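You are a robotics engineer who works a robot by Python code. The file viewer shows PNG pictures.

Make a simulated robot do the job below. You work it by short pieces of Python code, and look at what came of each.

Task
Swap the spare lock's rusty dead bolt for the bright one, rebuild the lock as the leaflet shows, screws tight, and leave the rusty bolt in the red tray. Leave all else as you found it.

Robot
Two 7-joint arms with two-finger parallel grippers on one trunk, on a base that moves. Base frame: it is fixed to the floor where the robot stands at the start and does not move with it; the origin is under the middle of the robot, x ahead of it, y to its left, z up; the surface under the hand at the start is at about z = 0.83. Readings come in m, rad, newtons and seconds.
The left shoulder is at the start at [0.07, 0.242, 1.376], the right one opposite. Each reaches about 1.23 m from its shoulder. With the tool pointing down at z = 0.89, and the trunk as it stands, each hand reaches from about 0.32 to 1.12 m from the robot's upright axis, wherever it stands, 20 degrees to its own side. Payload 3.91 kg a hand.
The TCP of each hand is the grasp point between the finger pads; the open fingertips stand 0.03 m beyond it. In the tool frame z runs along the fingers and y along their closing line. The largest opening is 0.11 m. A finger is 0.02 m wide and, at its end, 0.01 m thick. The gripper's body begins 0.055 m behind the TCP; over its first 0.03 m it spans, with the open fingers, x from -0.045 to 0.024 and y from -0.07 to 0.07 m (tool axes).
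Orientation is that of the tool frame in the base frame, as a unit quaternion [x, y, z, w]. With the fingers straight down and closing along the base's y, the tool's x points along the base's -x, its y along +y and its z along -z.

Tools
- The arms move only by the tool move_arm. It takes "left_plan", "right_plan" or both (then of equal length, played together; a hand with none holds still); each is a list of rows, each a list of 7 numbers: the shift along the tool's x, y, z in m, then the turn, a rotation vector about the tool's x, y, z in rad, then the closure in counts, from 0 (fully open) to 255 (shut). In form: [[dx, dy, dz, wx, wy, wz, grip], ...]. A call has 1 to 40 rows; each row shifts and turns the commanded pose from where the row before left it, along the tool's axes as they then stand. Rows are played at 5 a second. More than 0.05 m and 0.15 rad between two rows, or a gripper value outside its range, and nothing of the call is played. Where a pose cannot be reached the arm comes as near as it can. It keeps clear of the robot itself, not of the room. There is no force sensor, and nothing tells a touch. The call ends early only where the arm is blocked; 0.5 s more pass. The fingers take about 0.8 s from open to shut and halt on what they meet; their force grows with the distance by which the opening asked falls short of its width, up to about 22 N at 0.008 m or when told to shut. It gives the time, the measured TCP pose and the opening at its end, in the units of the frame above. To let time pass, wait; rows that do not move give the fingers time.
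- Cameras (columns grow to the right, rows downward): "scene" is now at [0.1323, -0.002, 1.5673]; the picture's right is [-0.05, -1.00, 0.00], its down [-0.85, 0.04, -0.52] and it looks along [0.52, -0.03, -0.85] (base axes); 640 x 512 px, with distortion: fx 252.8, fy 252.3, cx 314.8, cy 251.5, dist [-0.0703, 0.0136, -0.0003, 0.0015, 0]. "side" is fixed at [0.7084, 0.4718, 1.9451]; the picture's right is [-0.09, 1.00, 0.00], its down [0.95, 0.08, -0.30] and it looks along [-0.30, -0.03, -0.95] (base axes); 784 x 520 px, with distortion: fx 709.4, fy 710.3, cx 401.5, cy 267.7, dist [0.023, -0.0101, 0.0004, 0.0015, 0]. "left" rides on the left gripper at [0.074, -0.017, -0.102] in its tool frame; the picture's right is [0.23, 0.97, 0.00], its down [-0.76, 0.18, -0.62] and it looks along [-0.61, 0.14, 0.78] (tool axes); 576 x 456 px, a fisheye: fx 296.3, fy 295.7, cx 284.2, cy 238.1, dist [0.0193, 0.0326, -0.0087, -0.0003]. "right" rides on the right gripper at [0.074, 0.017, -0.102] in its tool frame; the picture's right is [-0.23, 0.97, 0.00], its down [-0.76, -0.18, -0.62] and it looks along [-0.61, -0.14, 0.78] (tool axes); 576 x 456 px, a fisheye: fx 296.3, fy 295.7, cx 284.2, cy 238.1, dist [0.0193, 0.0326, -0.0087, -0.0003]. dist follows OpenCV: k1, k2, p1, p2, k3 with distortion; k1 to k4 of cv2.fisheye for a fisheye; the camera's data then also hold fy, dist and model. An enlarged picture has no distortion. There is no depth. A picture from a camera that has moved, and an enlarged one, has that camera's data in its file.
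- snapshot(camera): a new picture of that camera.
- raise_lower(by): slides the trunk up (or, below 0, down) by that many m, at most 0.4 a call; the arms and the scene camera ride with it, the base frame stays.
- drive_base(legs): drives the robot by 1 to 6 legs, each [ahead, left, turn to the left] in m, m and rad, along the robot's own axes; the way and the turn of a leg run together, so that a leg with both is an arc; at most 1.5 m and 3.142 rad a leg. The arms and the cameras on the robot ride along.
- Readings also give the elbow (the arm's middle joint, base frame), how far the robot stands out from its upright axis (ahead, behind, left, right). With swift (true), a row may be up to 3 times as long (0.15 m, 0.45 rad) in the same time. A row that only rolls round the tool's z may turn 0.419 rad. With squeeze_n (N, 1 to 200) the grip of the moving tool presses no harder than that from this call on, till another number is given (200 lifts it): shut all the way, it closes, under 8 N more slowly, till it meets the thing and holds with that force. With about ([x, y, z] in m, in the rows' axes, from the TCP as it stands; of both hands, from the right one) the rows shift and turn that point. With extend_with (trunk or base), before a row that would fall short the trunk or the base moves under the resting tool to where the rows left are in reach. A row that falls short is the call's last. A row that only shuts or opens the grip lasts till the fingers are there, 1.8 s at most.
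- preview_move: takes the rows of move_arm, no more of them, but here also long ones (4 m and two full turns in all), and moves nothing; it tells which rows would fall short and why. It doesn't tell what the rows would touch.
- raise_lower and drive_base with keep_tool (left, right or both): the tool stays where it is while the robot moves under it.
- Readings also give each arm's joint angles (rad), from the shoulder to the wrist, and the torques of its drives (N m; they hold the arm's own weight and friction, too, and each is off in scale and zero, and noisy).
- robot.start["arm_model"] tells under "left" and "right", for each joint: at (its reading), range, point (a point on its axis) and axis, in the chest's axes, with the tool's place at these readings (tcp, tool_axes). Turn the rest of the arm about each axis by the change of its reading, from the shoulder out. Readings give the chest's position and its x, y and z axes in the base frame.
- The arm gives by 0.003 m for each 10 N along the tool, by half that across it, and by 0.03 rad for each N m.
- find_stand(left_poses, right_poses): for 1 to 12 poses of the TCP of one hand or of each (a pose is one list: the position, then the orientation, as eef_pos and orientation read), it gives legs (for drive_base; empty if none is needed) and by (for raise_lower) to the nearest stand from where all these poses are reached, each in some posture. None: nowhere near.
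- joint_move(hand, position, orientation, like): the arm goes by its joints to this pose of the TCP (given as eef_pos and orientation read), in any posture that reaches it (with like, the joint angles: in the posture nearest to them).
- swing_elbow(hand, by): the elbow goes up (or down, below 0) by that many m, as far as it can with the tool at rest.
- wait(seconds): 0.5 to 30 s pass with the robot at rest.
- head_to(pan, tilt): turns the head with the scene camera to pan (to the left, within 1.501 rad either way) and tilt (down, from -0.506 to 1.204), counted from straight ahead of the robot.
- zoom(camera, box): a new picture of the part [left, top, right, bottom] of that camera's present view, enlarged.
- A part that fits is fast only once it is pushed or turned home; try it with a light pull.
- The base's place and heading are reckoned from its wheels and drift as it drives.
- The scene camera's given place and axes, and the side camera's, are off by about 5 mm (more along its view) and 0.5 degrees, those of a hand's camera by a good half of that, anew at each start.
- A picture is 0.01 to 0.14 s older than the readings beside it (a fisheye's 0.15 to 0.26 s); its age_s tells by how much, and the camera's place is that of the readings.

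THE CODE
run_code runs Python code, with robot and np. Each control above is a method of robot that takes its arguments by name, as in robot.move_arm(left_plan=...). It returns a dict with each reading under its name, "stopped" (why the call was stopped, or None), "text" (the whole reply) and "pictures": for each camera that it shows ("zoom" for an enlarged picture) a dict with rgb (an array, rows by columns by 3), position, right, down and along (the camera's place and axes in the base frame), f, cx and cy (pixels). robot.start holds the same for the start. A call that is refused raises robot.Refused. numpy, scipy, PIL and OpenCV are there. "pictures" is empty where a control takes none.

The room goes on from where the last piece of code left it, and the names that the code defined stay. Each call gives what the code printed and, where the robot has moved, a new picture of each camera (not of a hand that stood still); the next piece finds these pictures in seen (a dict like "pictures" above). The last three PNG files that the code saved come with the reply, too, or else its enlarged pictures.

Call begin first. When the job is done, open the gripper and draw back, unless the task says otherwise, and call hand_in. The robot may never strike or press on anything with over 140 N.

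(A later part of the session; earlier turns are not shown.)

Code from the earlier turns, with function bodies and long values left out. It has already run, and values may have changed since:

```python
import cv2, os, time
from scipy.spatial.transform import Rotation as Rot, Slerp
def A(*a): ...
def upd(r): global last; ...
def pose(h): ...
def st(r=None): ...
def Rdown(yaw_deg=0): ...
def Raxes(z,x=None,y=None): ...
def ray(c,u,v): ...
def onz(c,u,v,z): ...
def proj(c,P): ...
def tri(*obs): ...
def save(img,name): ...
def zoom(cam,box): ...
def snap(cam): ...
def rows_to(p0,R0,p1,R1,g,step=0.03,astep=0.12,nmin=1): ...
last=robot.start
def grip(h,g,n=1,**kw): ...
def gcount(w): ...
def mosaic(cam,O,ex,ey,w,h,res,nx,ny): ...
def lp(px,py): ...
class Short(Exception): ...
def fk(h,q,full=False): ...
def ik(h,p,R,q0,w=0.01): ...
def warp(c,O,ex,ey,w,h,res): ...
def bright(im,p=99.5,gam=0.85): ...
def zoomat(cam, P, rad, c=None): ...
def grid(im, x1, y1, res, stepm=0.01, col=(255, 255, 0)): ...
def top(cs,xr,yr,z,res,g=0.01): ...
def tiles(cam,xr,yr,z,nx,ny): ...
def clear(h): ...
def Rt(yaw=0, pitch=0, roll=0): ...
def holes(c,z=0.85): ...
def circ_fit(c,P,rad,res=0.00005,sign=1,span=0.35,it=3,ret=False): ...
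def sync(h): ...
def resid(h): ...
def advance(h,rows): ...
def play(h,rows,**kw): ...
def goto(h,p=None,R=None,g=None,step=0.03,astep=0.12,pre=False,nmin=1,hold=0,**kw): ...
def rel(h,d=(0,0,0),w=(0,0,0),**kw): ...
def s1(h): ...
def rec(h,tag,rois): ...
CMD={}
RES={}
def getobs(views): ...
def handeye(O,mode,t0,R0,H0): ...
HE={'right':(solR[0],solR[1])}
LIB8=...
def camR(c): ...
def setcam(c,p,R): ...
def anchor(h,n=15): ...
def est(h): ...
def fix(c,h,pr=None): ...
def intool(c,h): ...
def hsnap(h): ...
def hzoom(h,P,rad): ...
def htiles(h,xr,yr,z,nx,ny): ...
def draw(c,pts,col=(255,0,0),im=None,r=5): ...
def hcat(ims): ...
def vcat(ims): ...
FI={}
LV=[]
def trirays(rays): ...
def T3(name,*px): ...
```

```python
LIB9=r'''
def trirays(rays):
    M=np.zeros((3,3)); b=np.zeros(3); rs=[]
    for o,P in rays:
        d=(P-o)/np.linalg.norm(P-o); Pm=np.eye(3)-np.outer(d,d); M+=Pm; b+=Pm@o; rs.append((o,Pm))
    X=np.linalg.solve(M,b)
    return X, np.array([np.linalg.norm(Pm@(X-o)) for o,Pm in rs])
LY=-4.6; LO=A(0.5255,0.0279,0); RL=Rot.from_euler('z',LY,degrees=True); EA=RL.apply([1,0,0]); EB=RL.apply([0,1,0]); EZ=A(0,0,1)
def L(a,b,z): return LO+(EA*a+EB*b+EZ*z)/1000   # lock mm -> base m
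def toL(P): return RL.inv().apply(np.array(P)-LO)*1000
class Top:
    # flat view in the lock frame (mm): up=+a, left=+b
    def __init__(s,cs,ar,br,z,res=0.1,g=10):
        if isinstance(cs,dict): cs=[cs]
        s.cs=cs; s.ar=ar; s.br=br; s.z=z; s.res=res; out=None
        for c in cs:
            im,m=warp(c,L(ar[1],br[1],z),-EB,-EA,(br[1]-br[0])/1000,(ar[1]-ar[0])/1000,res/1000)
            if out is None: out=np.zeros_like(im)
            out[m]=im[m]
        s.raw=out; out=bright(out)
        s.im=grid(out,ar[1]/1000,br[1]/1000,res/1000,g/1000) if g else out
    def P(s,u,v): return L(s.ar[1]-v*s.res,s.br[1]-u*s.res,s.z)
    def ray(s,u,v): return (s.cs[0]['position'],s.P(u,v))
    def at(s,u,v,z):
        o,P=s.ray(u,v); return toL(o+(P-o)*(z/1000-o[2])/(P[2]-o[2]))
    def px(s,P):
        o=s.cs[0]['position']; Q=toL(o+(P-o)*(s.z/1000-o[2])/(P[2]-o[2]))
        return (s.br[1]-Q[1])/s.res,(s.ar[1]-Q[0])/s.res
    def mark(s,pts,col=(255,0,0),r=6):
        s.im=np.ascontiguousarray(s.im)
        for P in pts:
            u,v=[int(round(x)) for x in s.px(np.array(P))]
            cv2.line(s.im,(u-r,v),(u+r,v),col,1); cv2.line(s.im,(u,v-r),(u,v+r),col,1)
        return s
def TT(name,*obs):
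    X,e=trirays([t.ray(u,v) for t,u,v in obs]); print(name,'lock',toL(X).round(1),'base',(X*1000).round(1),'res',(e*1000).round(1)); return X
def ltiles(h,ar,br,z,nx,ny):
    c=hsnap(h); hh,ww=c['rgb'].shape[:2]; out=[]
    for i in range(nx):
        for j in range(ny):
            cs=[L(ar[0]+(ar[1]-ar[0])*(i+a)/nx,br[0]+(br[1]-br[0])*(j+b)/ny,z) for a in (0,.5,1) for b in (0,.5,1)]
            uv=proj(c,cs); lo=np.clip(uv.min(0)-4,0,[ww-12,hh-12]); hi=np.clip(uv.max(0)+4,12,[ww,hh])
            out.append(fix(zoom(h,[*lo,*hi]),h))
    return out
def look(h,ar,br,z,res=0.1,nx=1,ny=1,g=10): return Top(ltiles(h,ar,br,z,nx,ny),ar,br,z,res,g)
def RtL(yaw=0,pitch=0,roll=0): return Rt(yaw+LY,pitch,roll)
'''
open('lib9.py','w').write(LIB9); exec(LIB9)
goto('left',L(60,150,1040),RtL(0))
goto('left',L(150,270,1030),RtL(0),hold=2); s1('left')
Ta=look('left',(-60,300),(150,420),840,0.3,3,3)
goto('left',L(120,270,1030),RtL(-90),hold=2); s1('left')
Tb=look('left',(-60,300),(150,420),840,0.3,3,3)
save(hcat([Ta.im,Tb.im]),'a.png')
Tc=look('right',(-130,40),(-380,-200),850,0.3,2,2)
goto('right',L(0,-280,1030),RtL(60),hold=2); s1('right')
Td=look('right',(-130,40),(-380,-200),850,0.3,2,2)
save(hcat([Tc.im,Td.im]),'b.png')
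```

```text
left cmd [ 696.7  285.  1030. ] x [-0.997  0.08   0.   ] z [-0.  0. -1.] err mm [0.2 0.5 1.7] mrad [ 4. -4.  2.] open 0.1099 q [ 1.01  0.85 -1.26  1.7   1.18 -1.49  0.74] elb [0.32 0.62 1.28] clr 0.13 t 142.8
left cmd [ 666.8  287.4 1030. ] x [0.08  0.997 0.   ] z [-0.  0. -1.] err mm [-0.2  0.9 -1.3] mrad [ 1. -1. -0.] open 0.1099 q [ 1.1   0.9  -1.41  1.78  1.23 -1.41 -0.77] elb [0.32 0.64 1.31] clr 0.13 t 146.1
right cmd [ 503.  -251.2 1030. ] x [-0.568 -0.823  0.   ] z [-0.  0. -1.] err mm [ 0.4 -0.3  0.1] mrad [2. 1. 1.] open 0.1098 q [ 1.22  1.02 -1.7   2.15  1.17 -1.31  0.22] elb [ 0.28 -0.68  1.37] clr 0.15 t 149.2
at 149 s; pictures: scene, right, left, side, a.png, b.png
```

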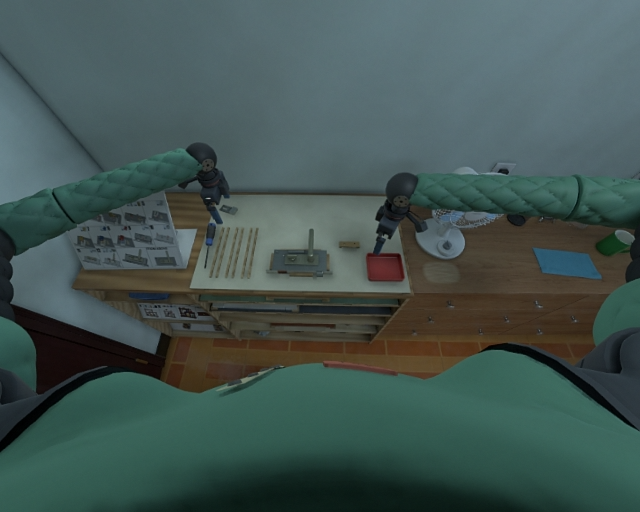

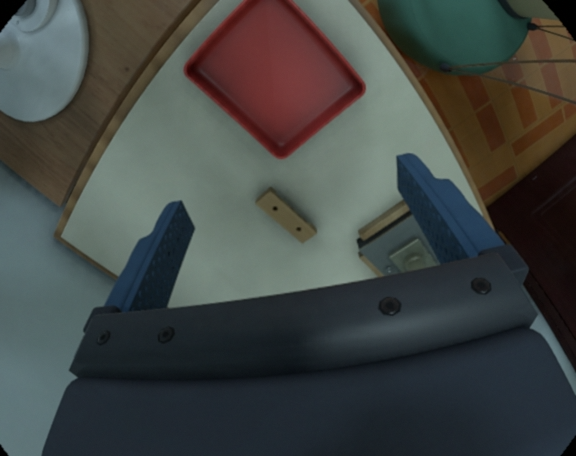

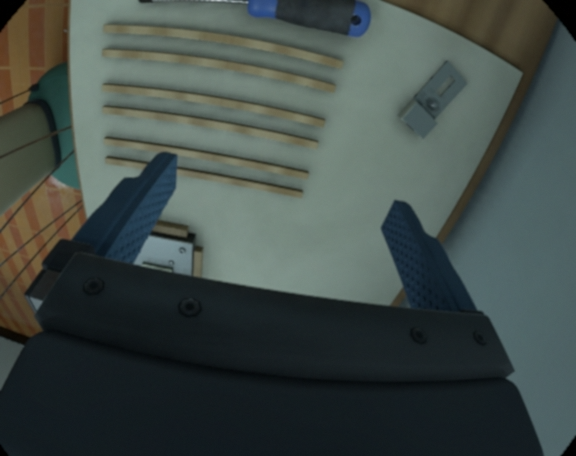

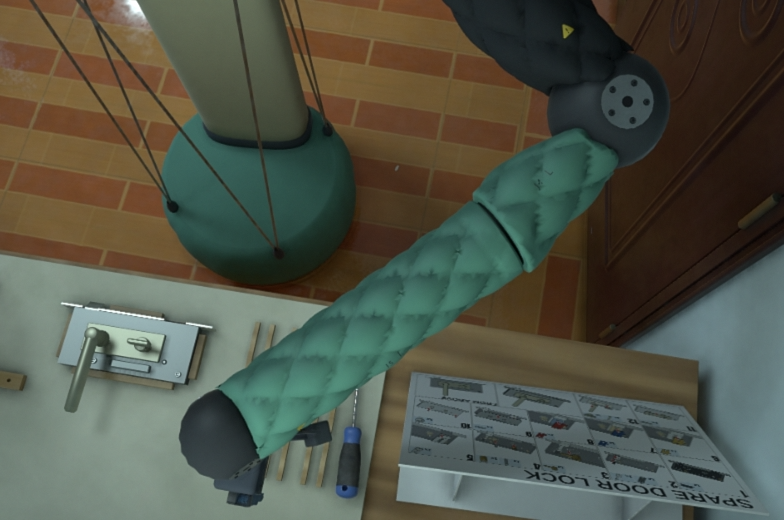

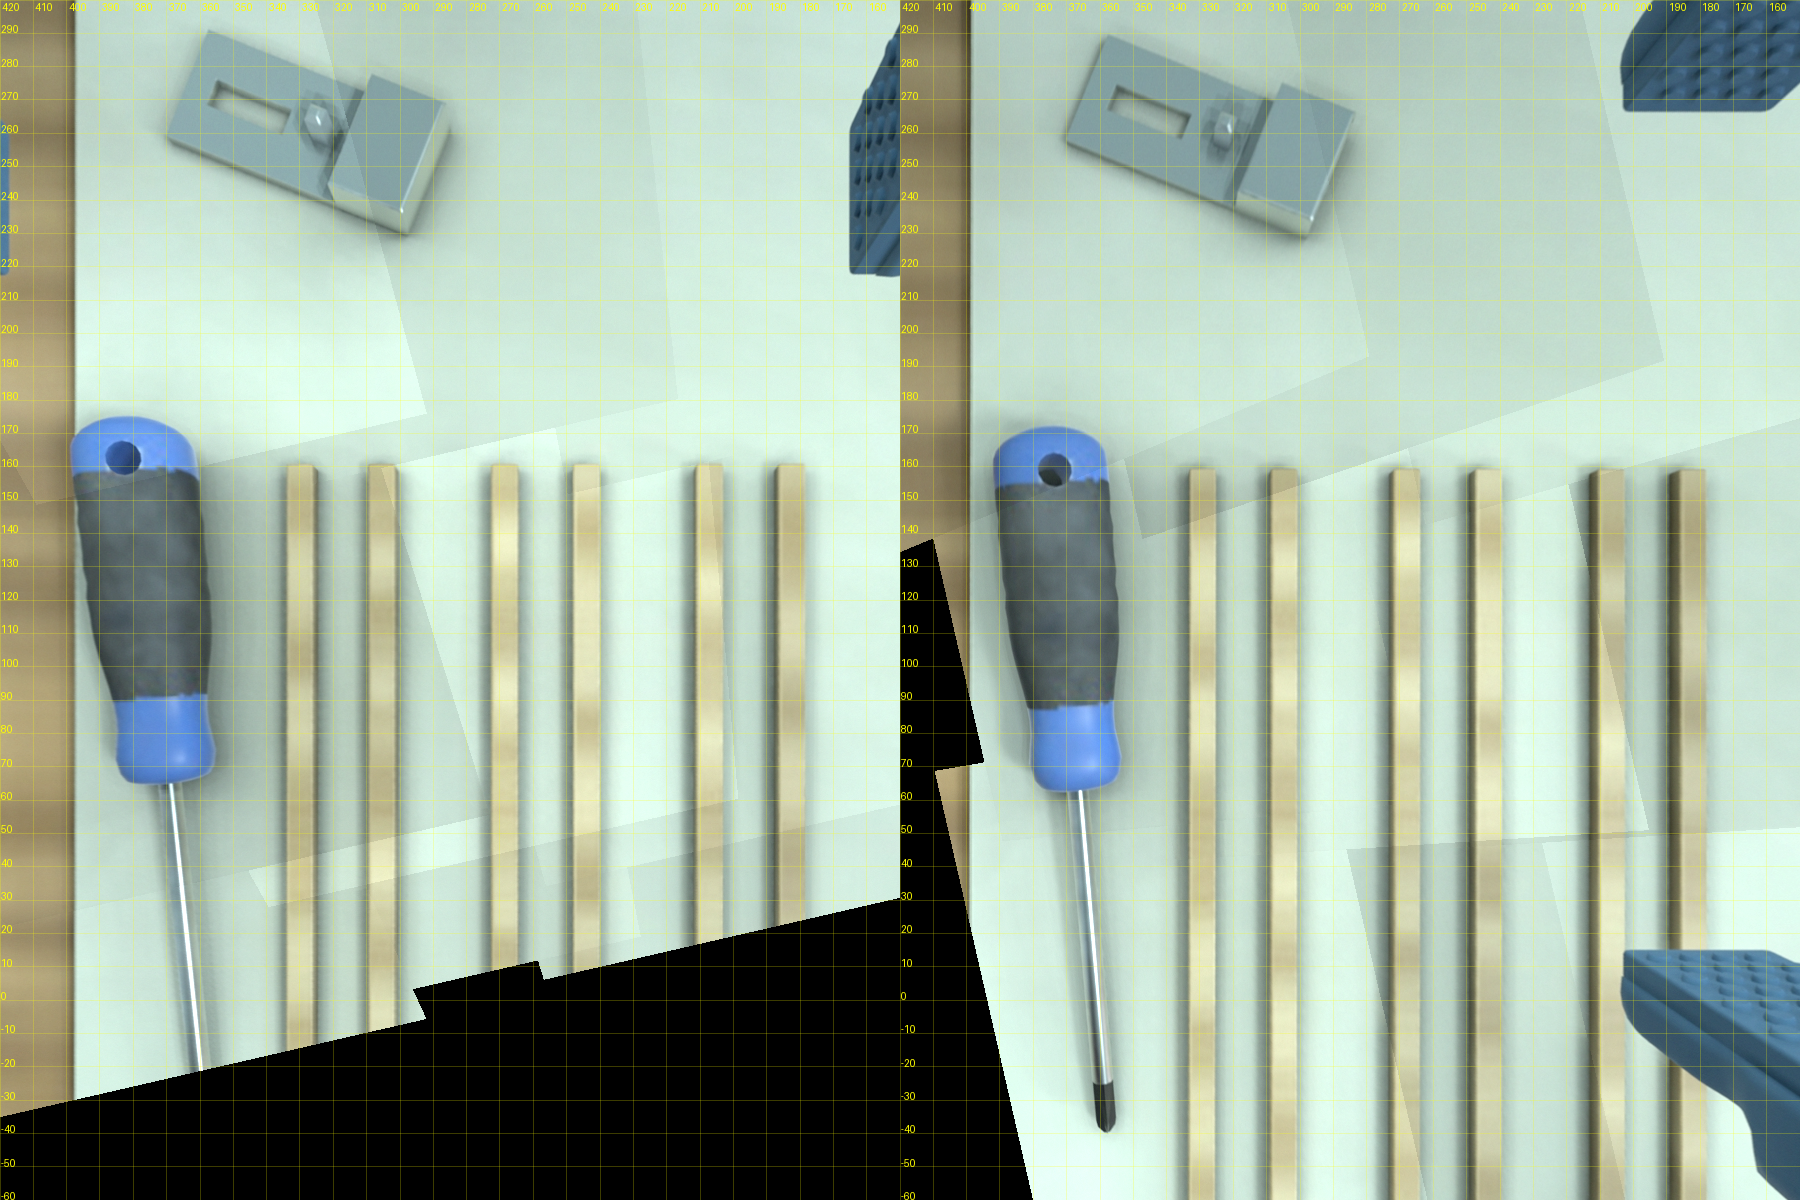

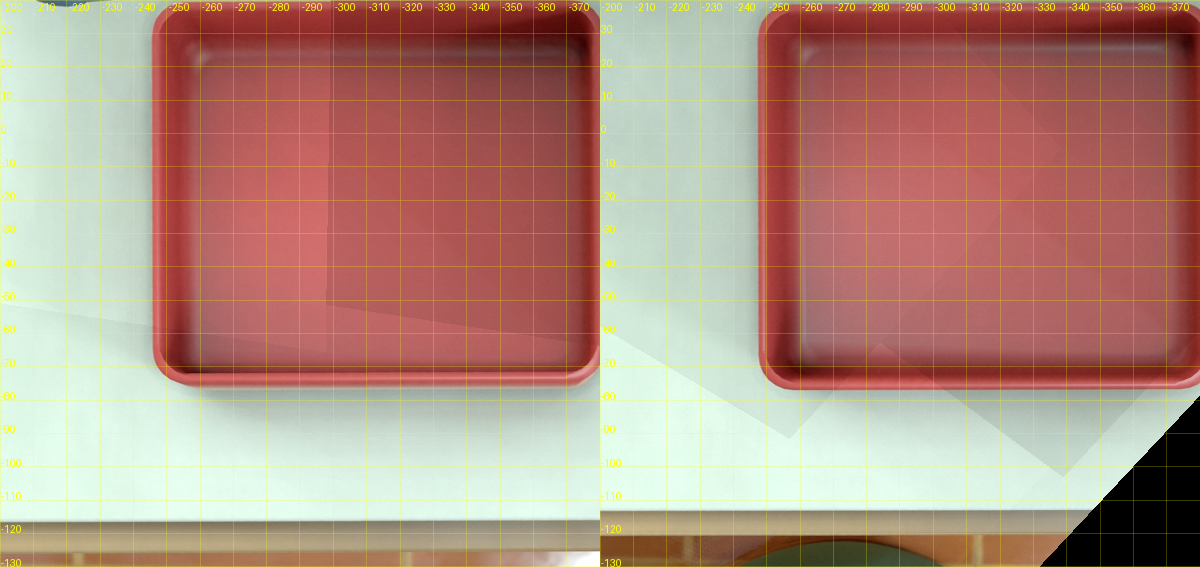

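```python
TT('rail1 end',(Ta,791,464),(Tb,1693-900,469))
TT('rail6 end',(Ta,299,464),(Tb,1203-900,469))
TT('driver hole',(Ta,123,458),(Tb,1055-900,470))
TT('driver end',(Ta,128,416),(Tb,1052-900,426))
TT('driver neck',(Ta,166,783),(Tb,1075-900,792))
TT('bolt tail corner',(Ta,208,30),(Tb,1107-900,35))
TT('bolt tail corner2',(Ta,168,139),(Tb,1066-900,141))
TT('bolt head corner',(Ta,372,74),(Tb,1282-900,82))
TT('bolt head corner2',(Ta,446,103),(Tb,1355-900,112))
TT('bolt head corner3',(Ta,402,210),(Tb,1311-900,219))
TT('stump',(Ta,318,118),(Tb,1226-900,124))
TT('tray near-left',(Tc,163,374),(Td,769-600,379))
TT('tray far-left',(Tc,160,10),(Td,767-600,12))
print(Tb.at(1106-900,1132,838))
print(toL(Tc.cs[0]['position']),toL(Td.cs[0]['position']))
```

```text
rail1 end lock [159.2 183.7 843.5] base [698.9 198.3 843.5] res [0.6 0.6]
rail6 end lock [158.9 329.1 844.8] base [710.3 343.2 844.8] res [0.5 0.5]
driver hole lock [153.8 370.1 869.2] base [708.5 384.5 869.2] res [0.4 0.4]
driver end lock [167.3 371.7 862.6] base [722.  385.  862.6] res [0.5 0.5]
driver neck lock [ 64.7 366.3 850.5] base [619.4 387.8 850.5] res [0.9 0.9]
bolt tail corner lock [290.6 357.8 839.5] base [843.8 361.2 839.5] res [0.7 0.7]
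bolt tail corner2 lock [259.  370.3 838.3] base [813.3 376.2 838.3] res [0.3 0.3]
bolt head corner lock [269.9 306.5 850.4] base [819.1 311.8 850.4] res [0.6 0.6]
bolt head corner2 lock [261.7 285.2 849.9] base [809.2 291.2 849.9] res [0.8 0.8]
bolt head corner3 lock [230.7 298.  849.9] base [779.3 306.4 849.9] res [0.8 0.8]
stump lock [258.8 322.6 848.3] base [809.3 328.7 848.3] res [0.5 0.5]
tray near-left lock [ -73.1 -252.2  857.7] base [ 432.4 -217.6  857.7] res [0.8 0.8]
tray far-left lock [  35.3 -250.2  853.8] base [ 540.6 -224.3  853.8] res [1. 1.]
[-40.5836 358.3195 838.    ]
[-111.1411 -353.0655 1184.2783] [ -49.5242 -336.1427 1131.8333]
at 149 s; pictures: none, as the robot has not moved
```

```python
LIB10=r'''
def aimpose(h,target,az,elev,dist,beta=15):
    R=RtL(az,90-elev-beta); v=R.apply([-np.sin(np.radians(beta)),0,np.cos(np.radians(beta))])
    cam=np.array(target)-dist*v
    return cam-R.apply(HE[h][0]),R
class Side:
    # flat upright view on the plane through P, facing along az (lock frame); mm grid: z and the sideways lock coordinate
    def __init__(s,cs,P,az,w,zr,res=0.1,g=5):
        if isinstance(cs,dict): cs=[cs]
        s.cs=cs; s.res=res
        s.ex=RL.apply([np.sin(np.radians(az)),-np.cos(np.radians(az)),0]); s.n=RL.apply([np.cos(np.radians(az)),np.sin(np.radians(az)),0])
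        s.O=A(P[0],P[1],zr[1]/1000)-s.ex*w/2000; out=None
        for c in cs:
            im,m=warp(c,s.O,s.ex,-EZ,w/1000,(zr[1]-zr[0])/1000,res/1000)
            if out is None: out=np.zeros_like(im)
            out[m]=im[m]
        s.raw=out; out=bright(out)
        s.im=grid(out,zr[1]/1000,w/2000,res/1000,g/1000) if g else out
    def P(s,u,v): return s.O+(s.ex*u-EZ*v)*s.res/1000
    def ray(s,u,v): return (s.cs[0]['position'],s.P(u,v))
def side(h,P,az,w,zr,res=0.1,g=5):
    Q=A(P[0],P[1],(zr[0]+zr[1])/2000)
    return Side(hzoom(h,Q,max(w,zr[1]-zr[0])/2000*1.1),P,az,w,zr,res,g)
def sl(h):
    p,R=CMD[h]; M=(RL.inv()*R).as_matrix(); e=resid(h)*1000
    print(h,'L',toL(p).round(1),'x',M[:,0].round(3),'z',M[:,2].round(3),'err',RL.inv().apply(e[:3]).round(1),RL.inv().apply(e[3:]).round(0),'open',last[h+'_opening'],'q',np.array(last[h+'_joint angles']).round(2),'elb',np.array(last[h+'_elbow']).round(2),'clr %.2f'%clear(h),'t',last['time'])
'''
open('lib10.py','w').write(LIB10); exec(LIB10)
p,R=aimpose('left',L(30,-41,890),-90,25,0.28); print(toL(p))
goto('left',L(30,150,1040),R); sl('left')
goto('left',p,R,hold=2); sl('left')
goto('right',L(22,-41,1000),RtL(0),g=gcount(0.05),hold=2); sl('right')
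cs=[hzoom('left',L(a,-41,890),0.045) for a in (0,70)]
Sa=Side(cs,L(45,-41,0),-90,160,(855,930),0.12)
Ta=look('right',(-25,60),(-75,-5),906,0.1)
save(Sa.im,'a.png'); save(Ta.im,'b.png')
```

```text
[ 47.0713  90.7784 998.2828]
left L [  30.  150. 1040.] x [ 0.     0.643 -0.766] z [-0.    -0.766 -0.643] err [-0.7  0.6 -0.5] [ 3. -7. -1.] open 0.1099 q [ 0.77  0.99 -1.17  1.92  1.83 -0.89 -1.11] elb [0.23 0.68 1.25] clr 0.12 t 151.9
left L [ 47.1  90.8 998.3] x [ 0.     0.643 -0.766] z [-0.    -0.766 -0.643] err [ 0.4  1.  -2.2] [ 2. -5. -3.] open 0.1099 q [ 0.77  0.87 -1.22  1.84  1.75 -0.85 -1.07] elb [0.26 0.63 1.21] clr 0.13 t 153.8
right L [  22.  -41. 1000.] x [-1.  0. -0.] z [ 0.  0. -1.] err [0.9 0.6 0.6] [-0.  0.  4.] open 0.0499 q [ 1.11  0.56 -1.58  1.94  1.1  -1.47  1.48] elb [ 0.41 -0.5   1.26] clr 0.11 t 157.2
at 157 s; pictures: scene, right, left, side, a.png, b.png
```

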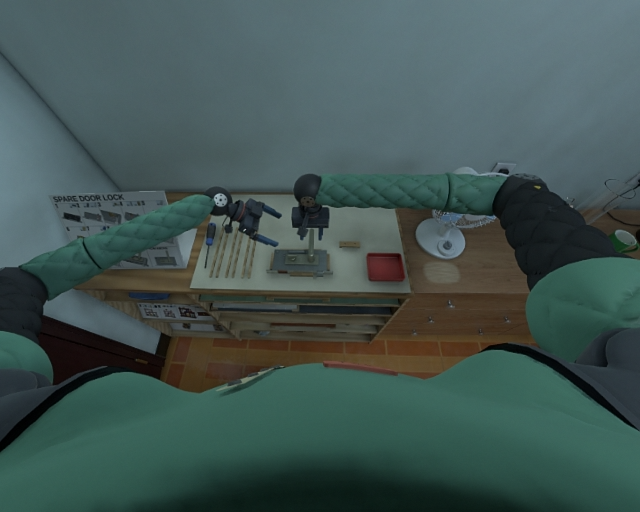

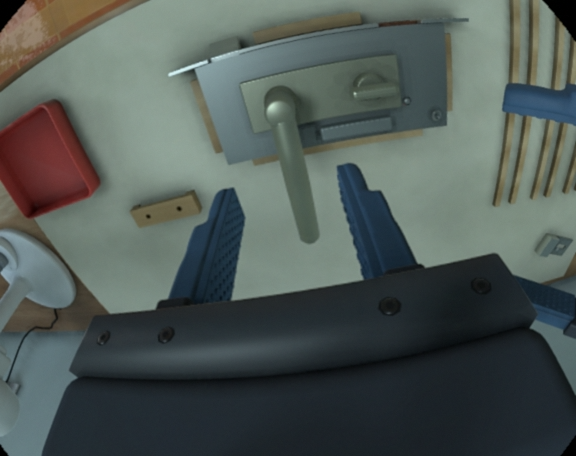

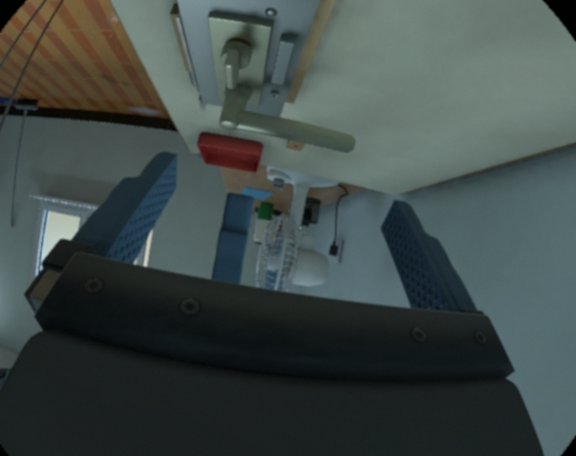

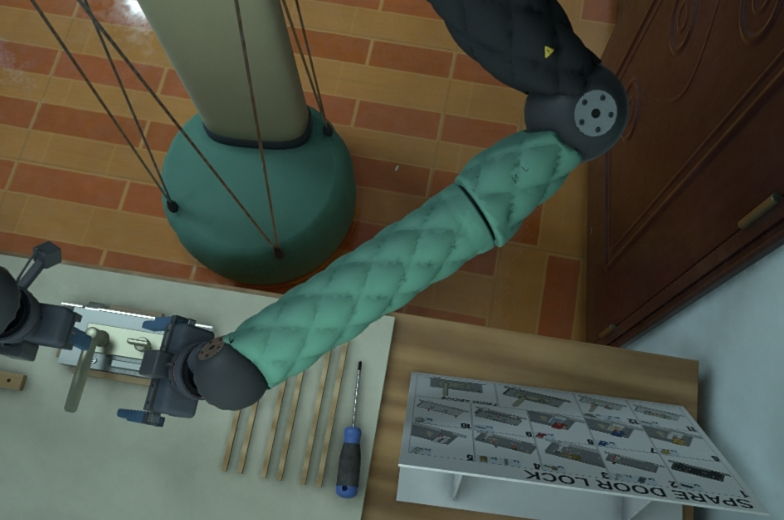

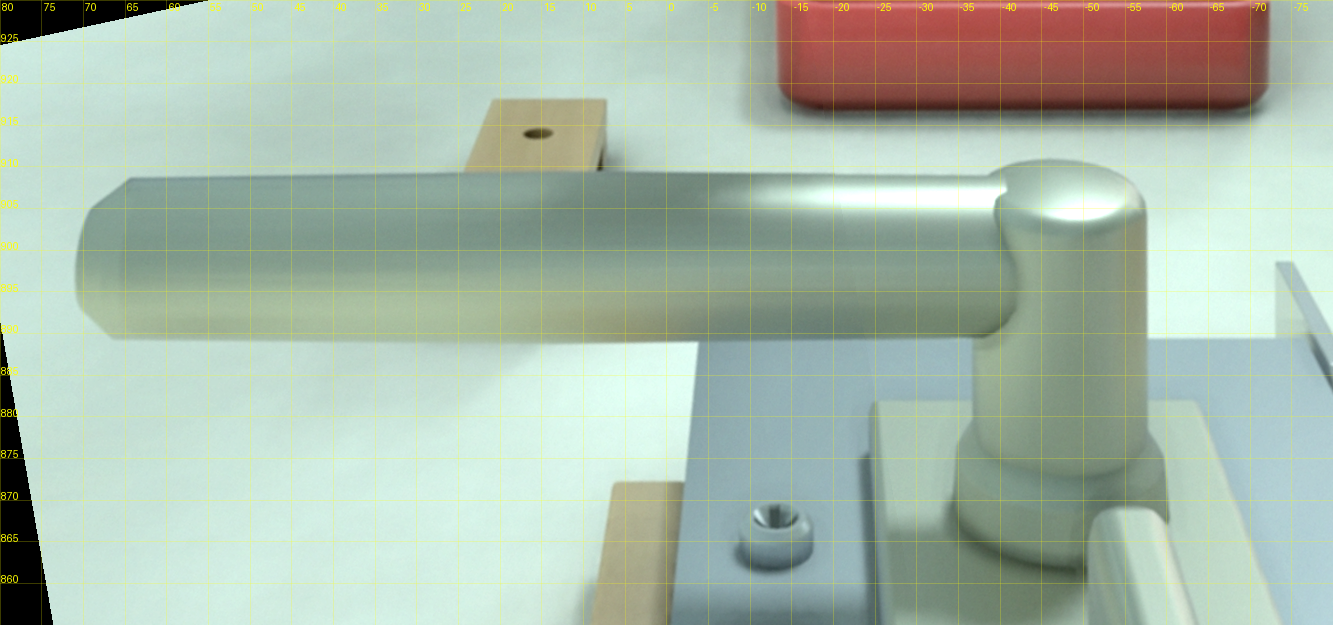

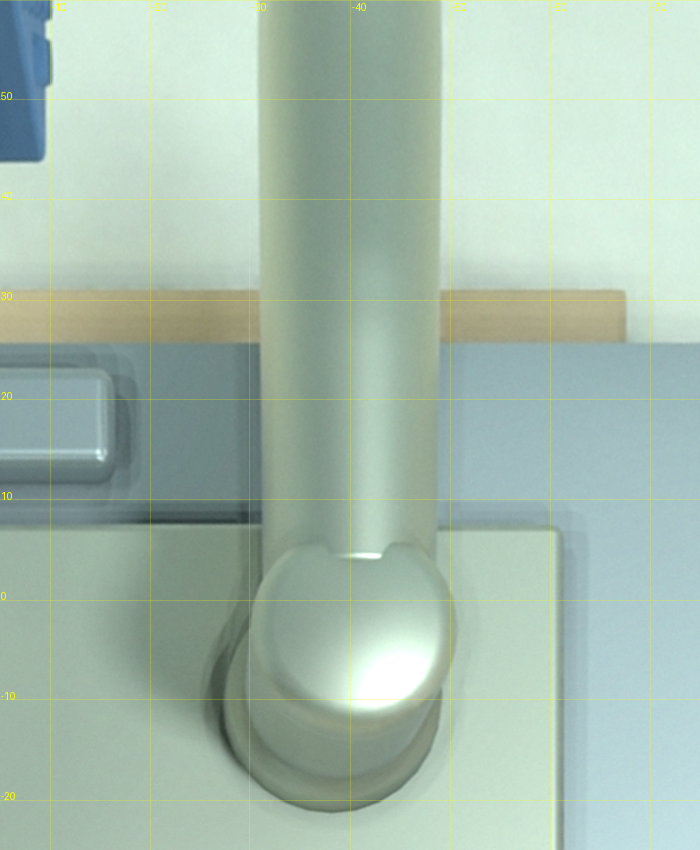

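```python
goto('left',CMD['left'][0]+EB*0.03)
goto('right',L(20,-40.2,950),RtL(0),g=gcount(0.04))
goto('right',L(20,-40.2,917),step=0.01,hold=2); sl('right')
Ta=look('right',(-25,60),(-75,-5),899,0.1)
grip('right',255,n=3,squeeze_n=200); sl('right')
Tb=look('right',(-25,60),(-75,-5),899,0.1)
S0=side('left',L(10,-41,0),-90,90,(850,935),0.12)
rel('right',[0,0,0.005],step=0.001,hold=2); sl('right')
S1=side('left',L(10,-41,0),-90,90,(850,935),0.12)
save(hcat([Ta.im,Tb.im]),'a.png'); save(hcat([S0.im,S1.im]),'b.png')
```

```text
right L [ 20.  -40.2 917. ] x [-1.  0.  0.] z [-0.  0. -1.] err [0.7 0.1 1. ] [-2.  2.  4.] open 0.0398 q [ 1.03  0.54 -1.62  1.84  1.02 -1.39  1.44] elb [ 0.4  -0.49  1.22] clr 0.10 t 160.8
opening 0.0175
right L [ 20.  -40.2 917. ] x [-1.  0.  0.] z [-0.  0. -1.] err [0.7 0.2 0.7] [-4.  4.  4.] open 0.0175 q [ 1.03  0.54 -1.62  1.84  1.02 -1.39  1.44] elb [ 0.4  -0.49  1.22] clr 0.10 t 162.0
right L [ 20.  -40.2 922. ] x [-1.  0.  0.] z [-0.  0. -1.] err [ 0.7 -0.7 -0.1] [-4.  4.  4.] open 0.0175 q [ 1.03  0.54 -1.62  1.84  1.02 -1.4   1.44] elb [ 0.4  -0.49  1.23] clr 0.10 t 163.5
at 164 s; pictures: scene, right, left, side, a.png, b.png
```

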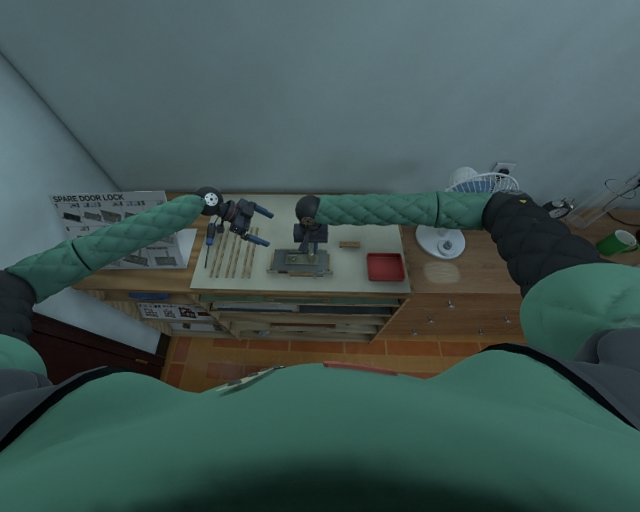

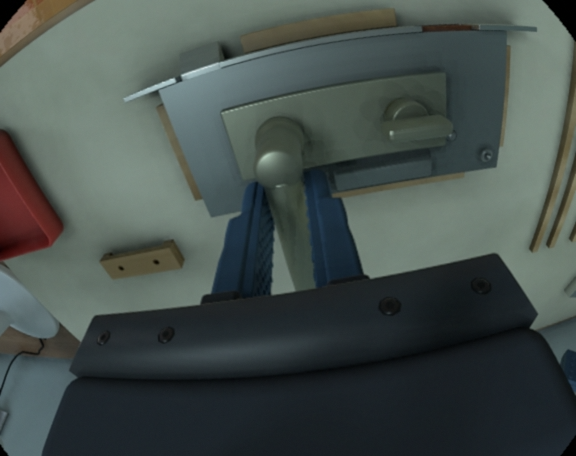

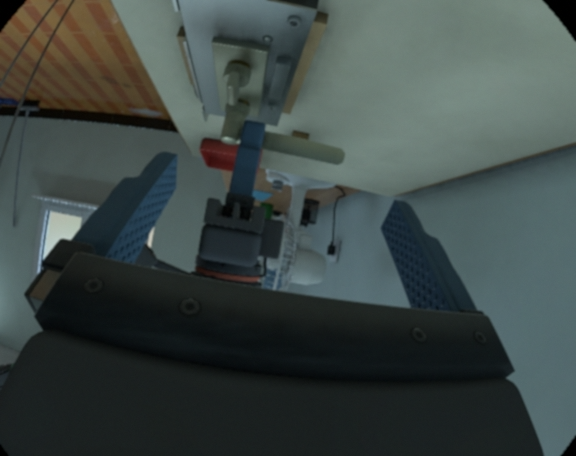

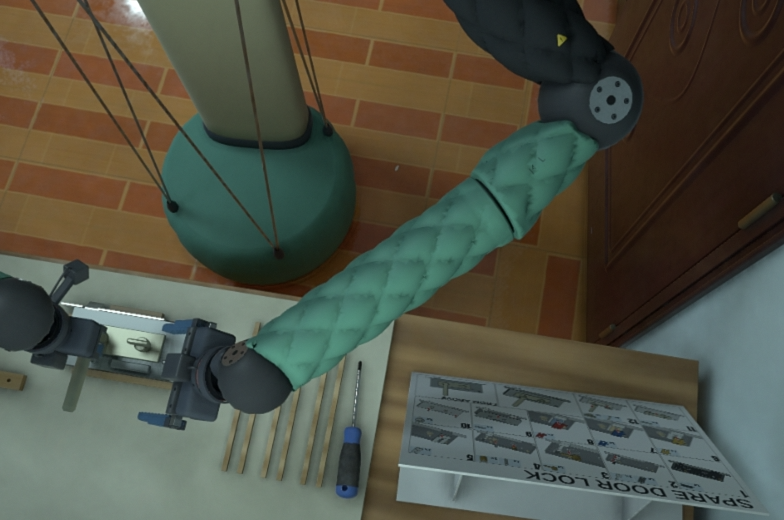

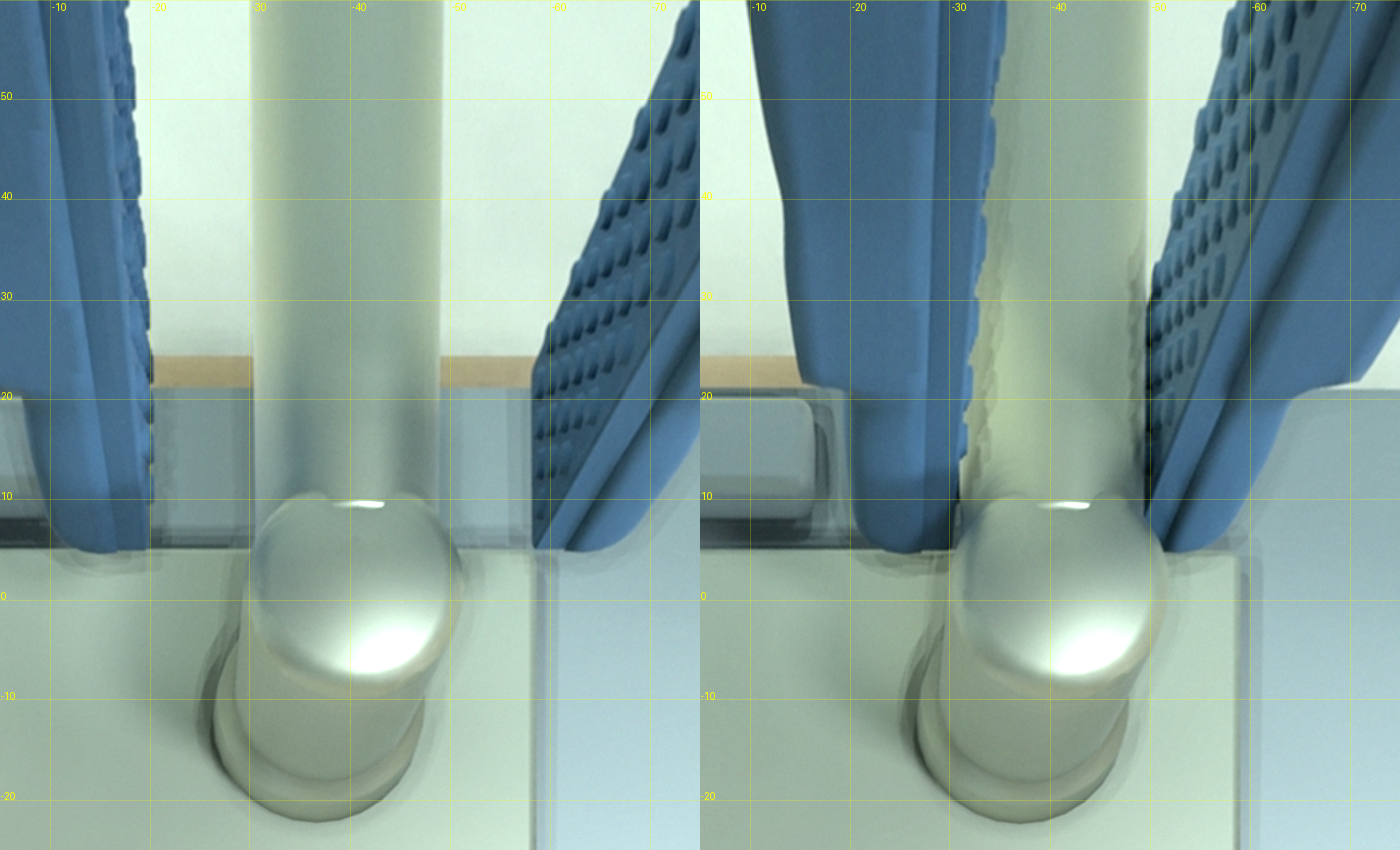

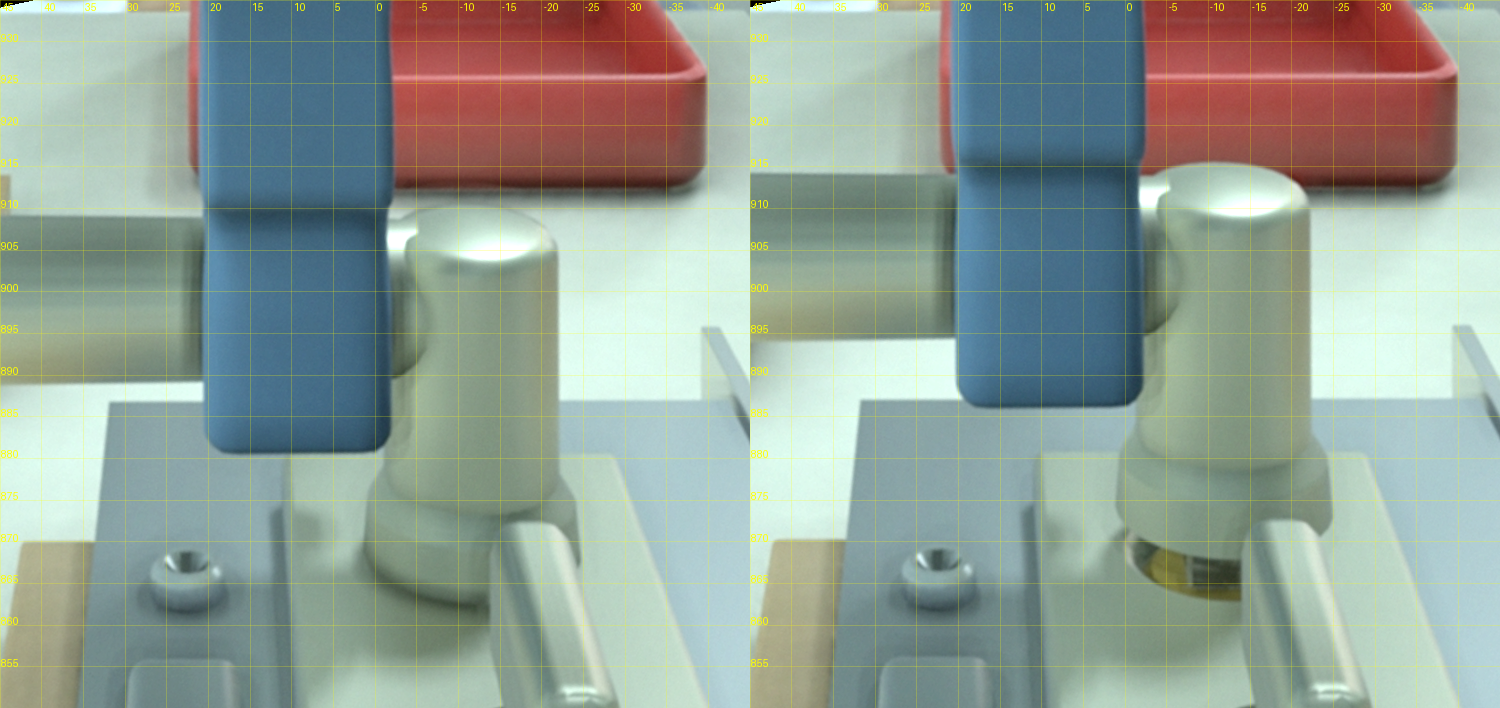

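```python
REF={}
def inhand(h,P,rad):
    # enlarged picture in tool coordinates round tool point P
    return intool(zoomat(h,P,rad,intool(snap(h),h)),h)
REF['handle']=inhand('right',A(0.02,0,0.025),0.035); REF['handle_pose']=(L(20,-40.2,917),RtL(0))
ims=[]
for dz in (0.007,0.008,0.015):
    rel('right',[0,0,dz],step=0.002,hold=1); sl('right')
    ims.append(side('left',L(0,-41,0),-90,60,(855,935),0.12).im)
save(hcat(ims),'b.png')
```

```text
right L [ 20.  -40.2 929. ] x [-1.  0.  0.] z [-0.  0. -1.] err [-0.6 -1.2  0.3] [-4.  4.  4.] open 0.0175 q [ 1.04  0.54 -1.62  1.85  1.03 -1.4   1.45] elb [ 0.4  -0.49  1.23] clr 0.10 t 164.6
right L [ 20.  -40.2 937. ] x [-1.  0.  0.] z [-0.  0. -1.] err [ 0.9 -0.1  1.5] [-4.  4.  4.] open 0.0175 q [ 1.05  0.54 -1.62  1.86  1.04 -1.41  1.45] elb [ 0.41 -0.49  1.23] clr 0.10 t 165.9
right L [ 20.  -40.2 952. ] x [-1.  0.  0.] z [-0.  0. -1.] err [-0.1 -0.9  1.2] [-4.  4.  4.] open 0.0175 q [ 1.06  0.55 -1.61  1.88  1.05 -1.43  1.46] elb [ 0.41 -0.49  1.24] clr 0.10 t 167.7
at 168 s; pictures: scene, right, side, b.png
```

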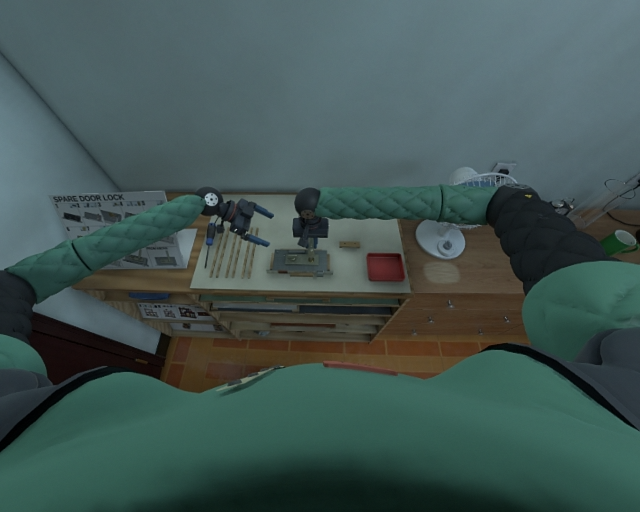

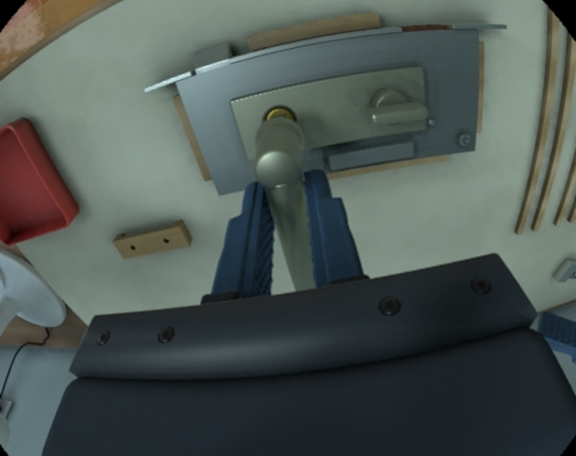

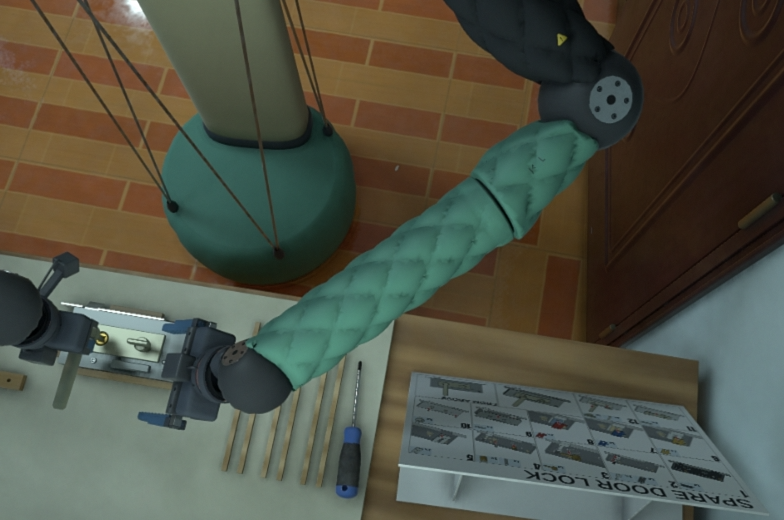

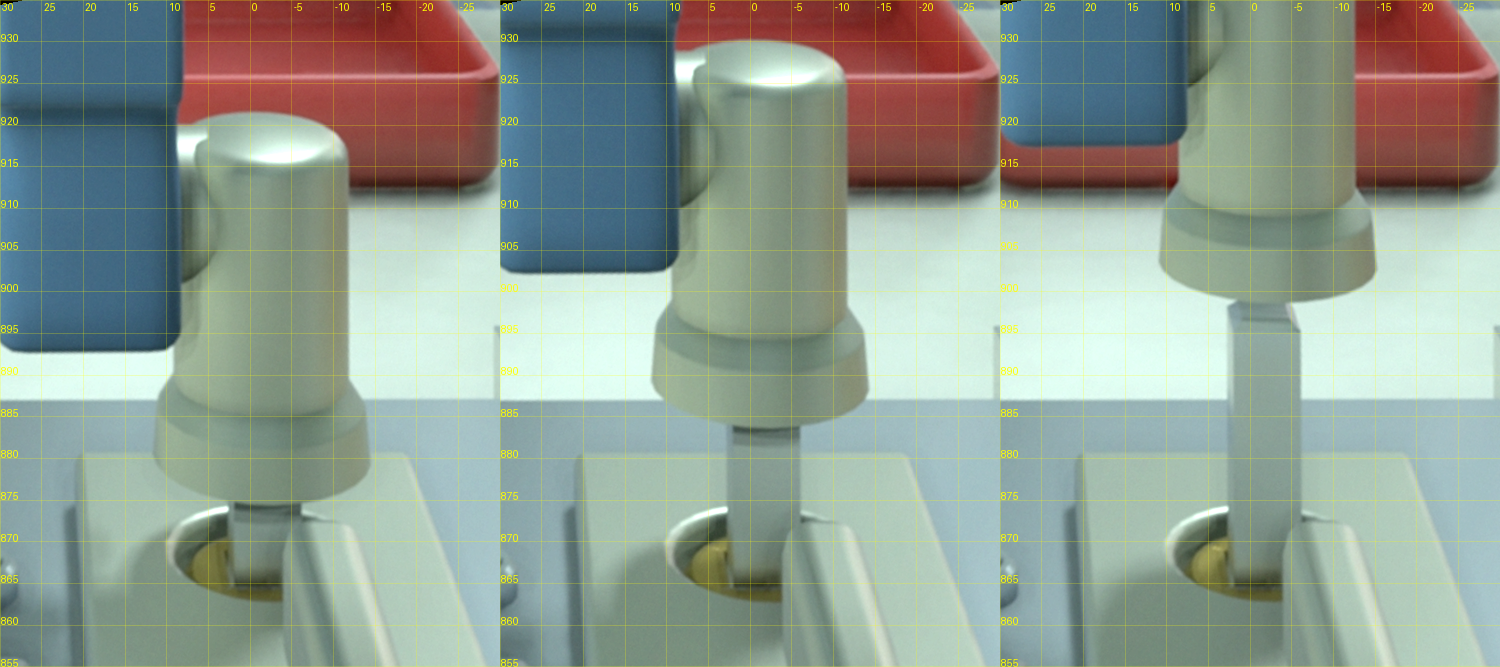

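```python
rel('right',[0,0,0.03],step=0.01)
goto('right',L(-26,-345,982),step=0.02); sl('right')
goto('right',L(-26,-345,900),step=0.01,hold=1); sl('right')
p,R=aimpose('left',L(-10,-345,860),-90,33,0.30); print(toL(p))
goto('left',L(20,0,1030),R); goto('left',p,R,hold=2); sl('left')
Sa=side('left',L(10,-345,0),-90,170,(820,910),0.15)
save(Sa.im,'a.png')
```

```text
right L [ -26. -345.  982.] x [-1.  0.  0.] z [-0.  0. -1.] err [ 0.9 -1.3  0.9] [-2.  4.  4.] open 0.0175 q [ 1.03  1.13 -1.6   2.14  1.08 -1.27  1.16] elb [ 0.21 -0.72  1.34] clr 0.12 t 173.1
right L [ -26. -345.  900.] x [-1.  0.  0.] z [-0.  0. -1.] err [ 0.3 -0.4  0.9] [ 0. -2.  4.] open 0.0175 q [ 0.97  1.07 -1.66  2.04  0.99 -1.17  1.17] elb [ 0.23 -0.7   1.31] clr 0.09 t 175.2
[   7.0713 -212.8007  996.4618]
left L [   7.1 -212.8  996.5] x [ 0.     0.743 -0.669] z [-0.    -0.669 -0.743] err [ 1.   1.1 -0.9] [-2. -1.  0.] open 0.1099 q [ 0.87  0.42 -1.41  1.84  1.17 -0.89 -0.38] elb [0.39 0.43 1.15] clr 0.22 t 179.7
at 180 s; pictures: scene, right, left, side, a.png
```

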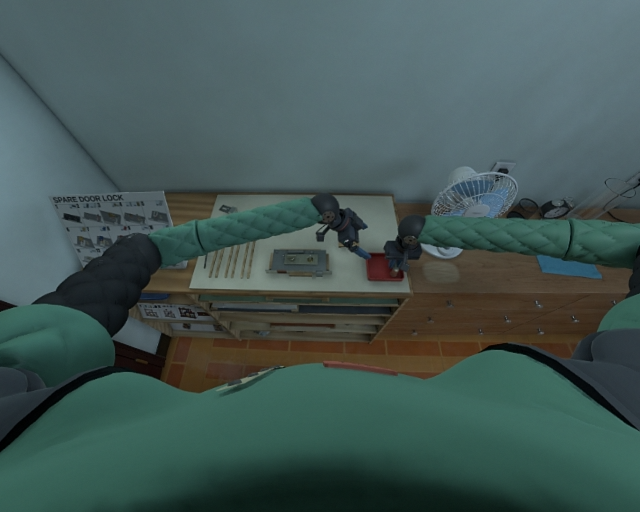

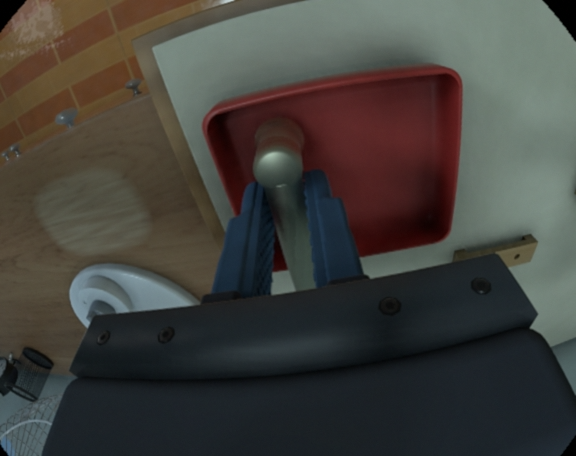

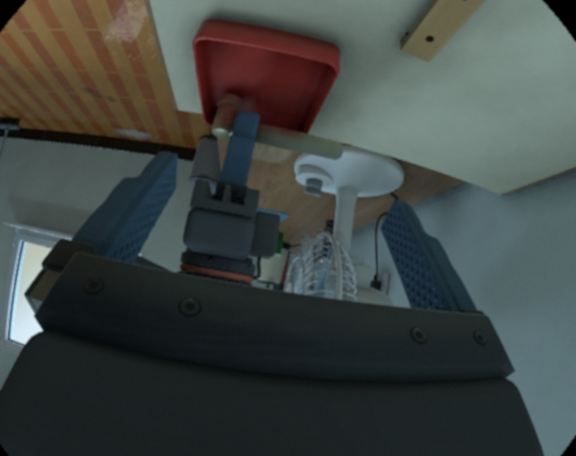

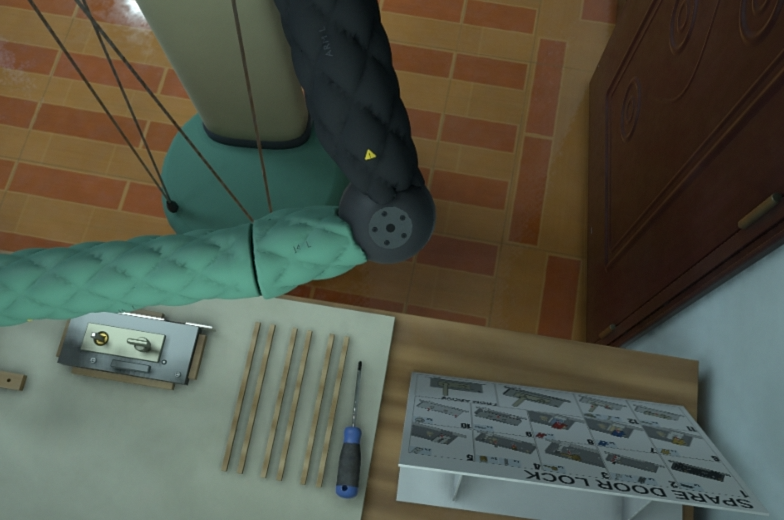

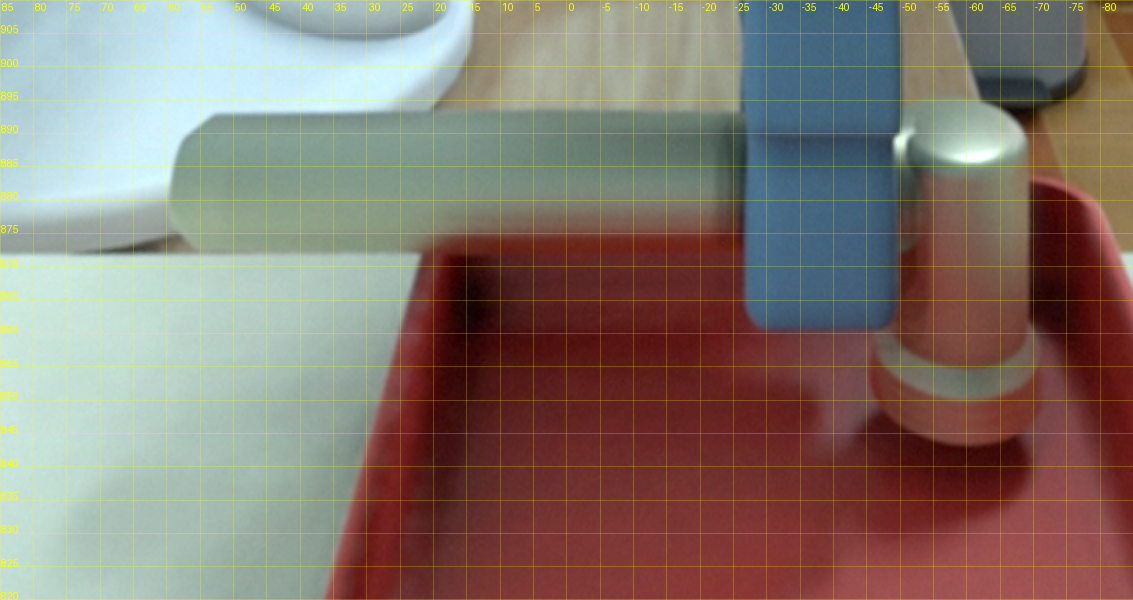

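```python
ims=[]
for z in (893,889,886):
    goto('right',L(-26,-345,z),step=0.002,hold=2); sl('right')
    ims.append(side('left',L(0,-345,0),-90,150,(820,900),0.15).im)
save(vcat(ims),'a.png')
```

```text
right L [ -26. -345.  893.] x [-1.  0.  0.] z [-0.  0. -1.] err [ 0.1 -1.1  0.7] [ 0. -2.  4.] open 0.0175 q [ 0.96  1.07 -1.66  2.03  0.98 -1.16  1.18] elb [ 0.23 -0.7   1.3 ] clr 0.09 t 181.0
right L [ -26. -345.  889.] x [-1.  0.  0.] z [-0.  0. -1.] err [-1.  -1.3  2.6] [-2. -2.  4.] open 0.0175 q [ 0.96  1.07 -1.66  2.02  0.98 -1.16  1.18] elb [ 0.23 -0.7   1.3 ] clr 0.09 t 181.9
right L [ -26. -345.  886.] x [-1.  0.  0.] z [-0.  0. -1.] err [-0.8 -1.2  5.5] [-2. -4.  4.] open 0.0175 q [ 0.96  1.06 -1.66  2.02  0.98 -1.16  1.18] elb [ 0.23 -0.7   1.3 ] clr 0.09 t 182.8
at 183 s; pictures: scene, right, side, a.png
```

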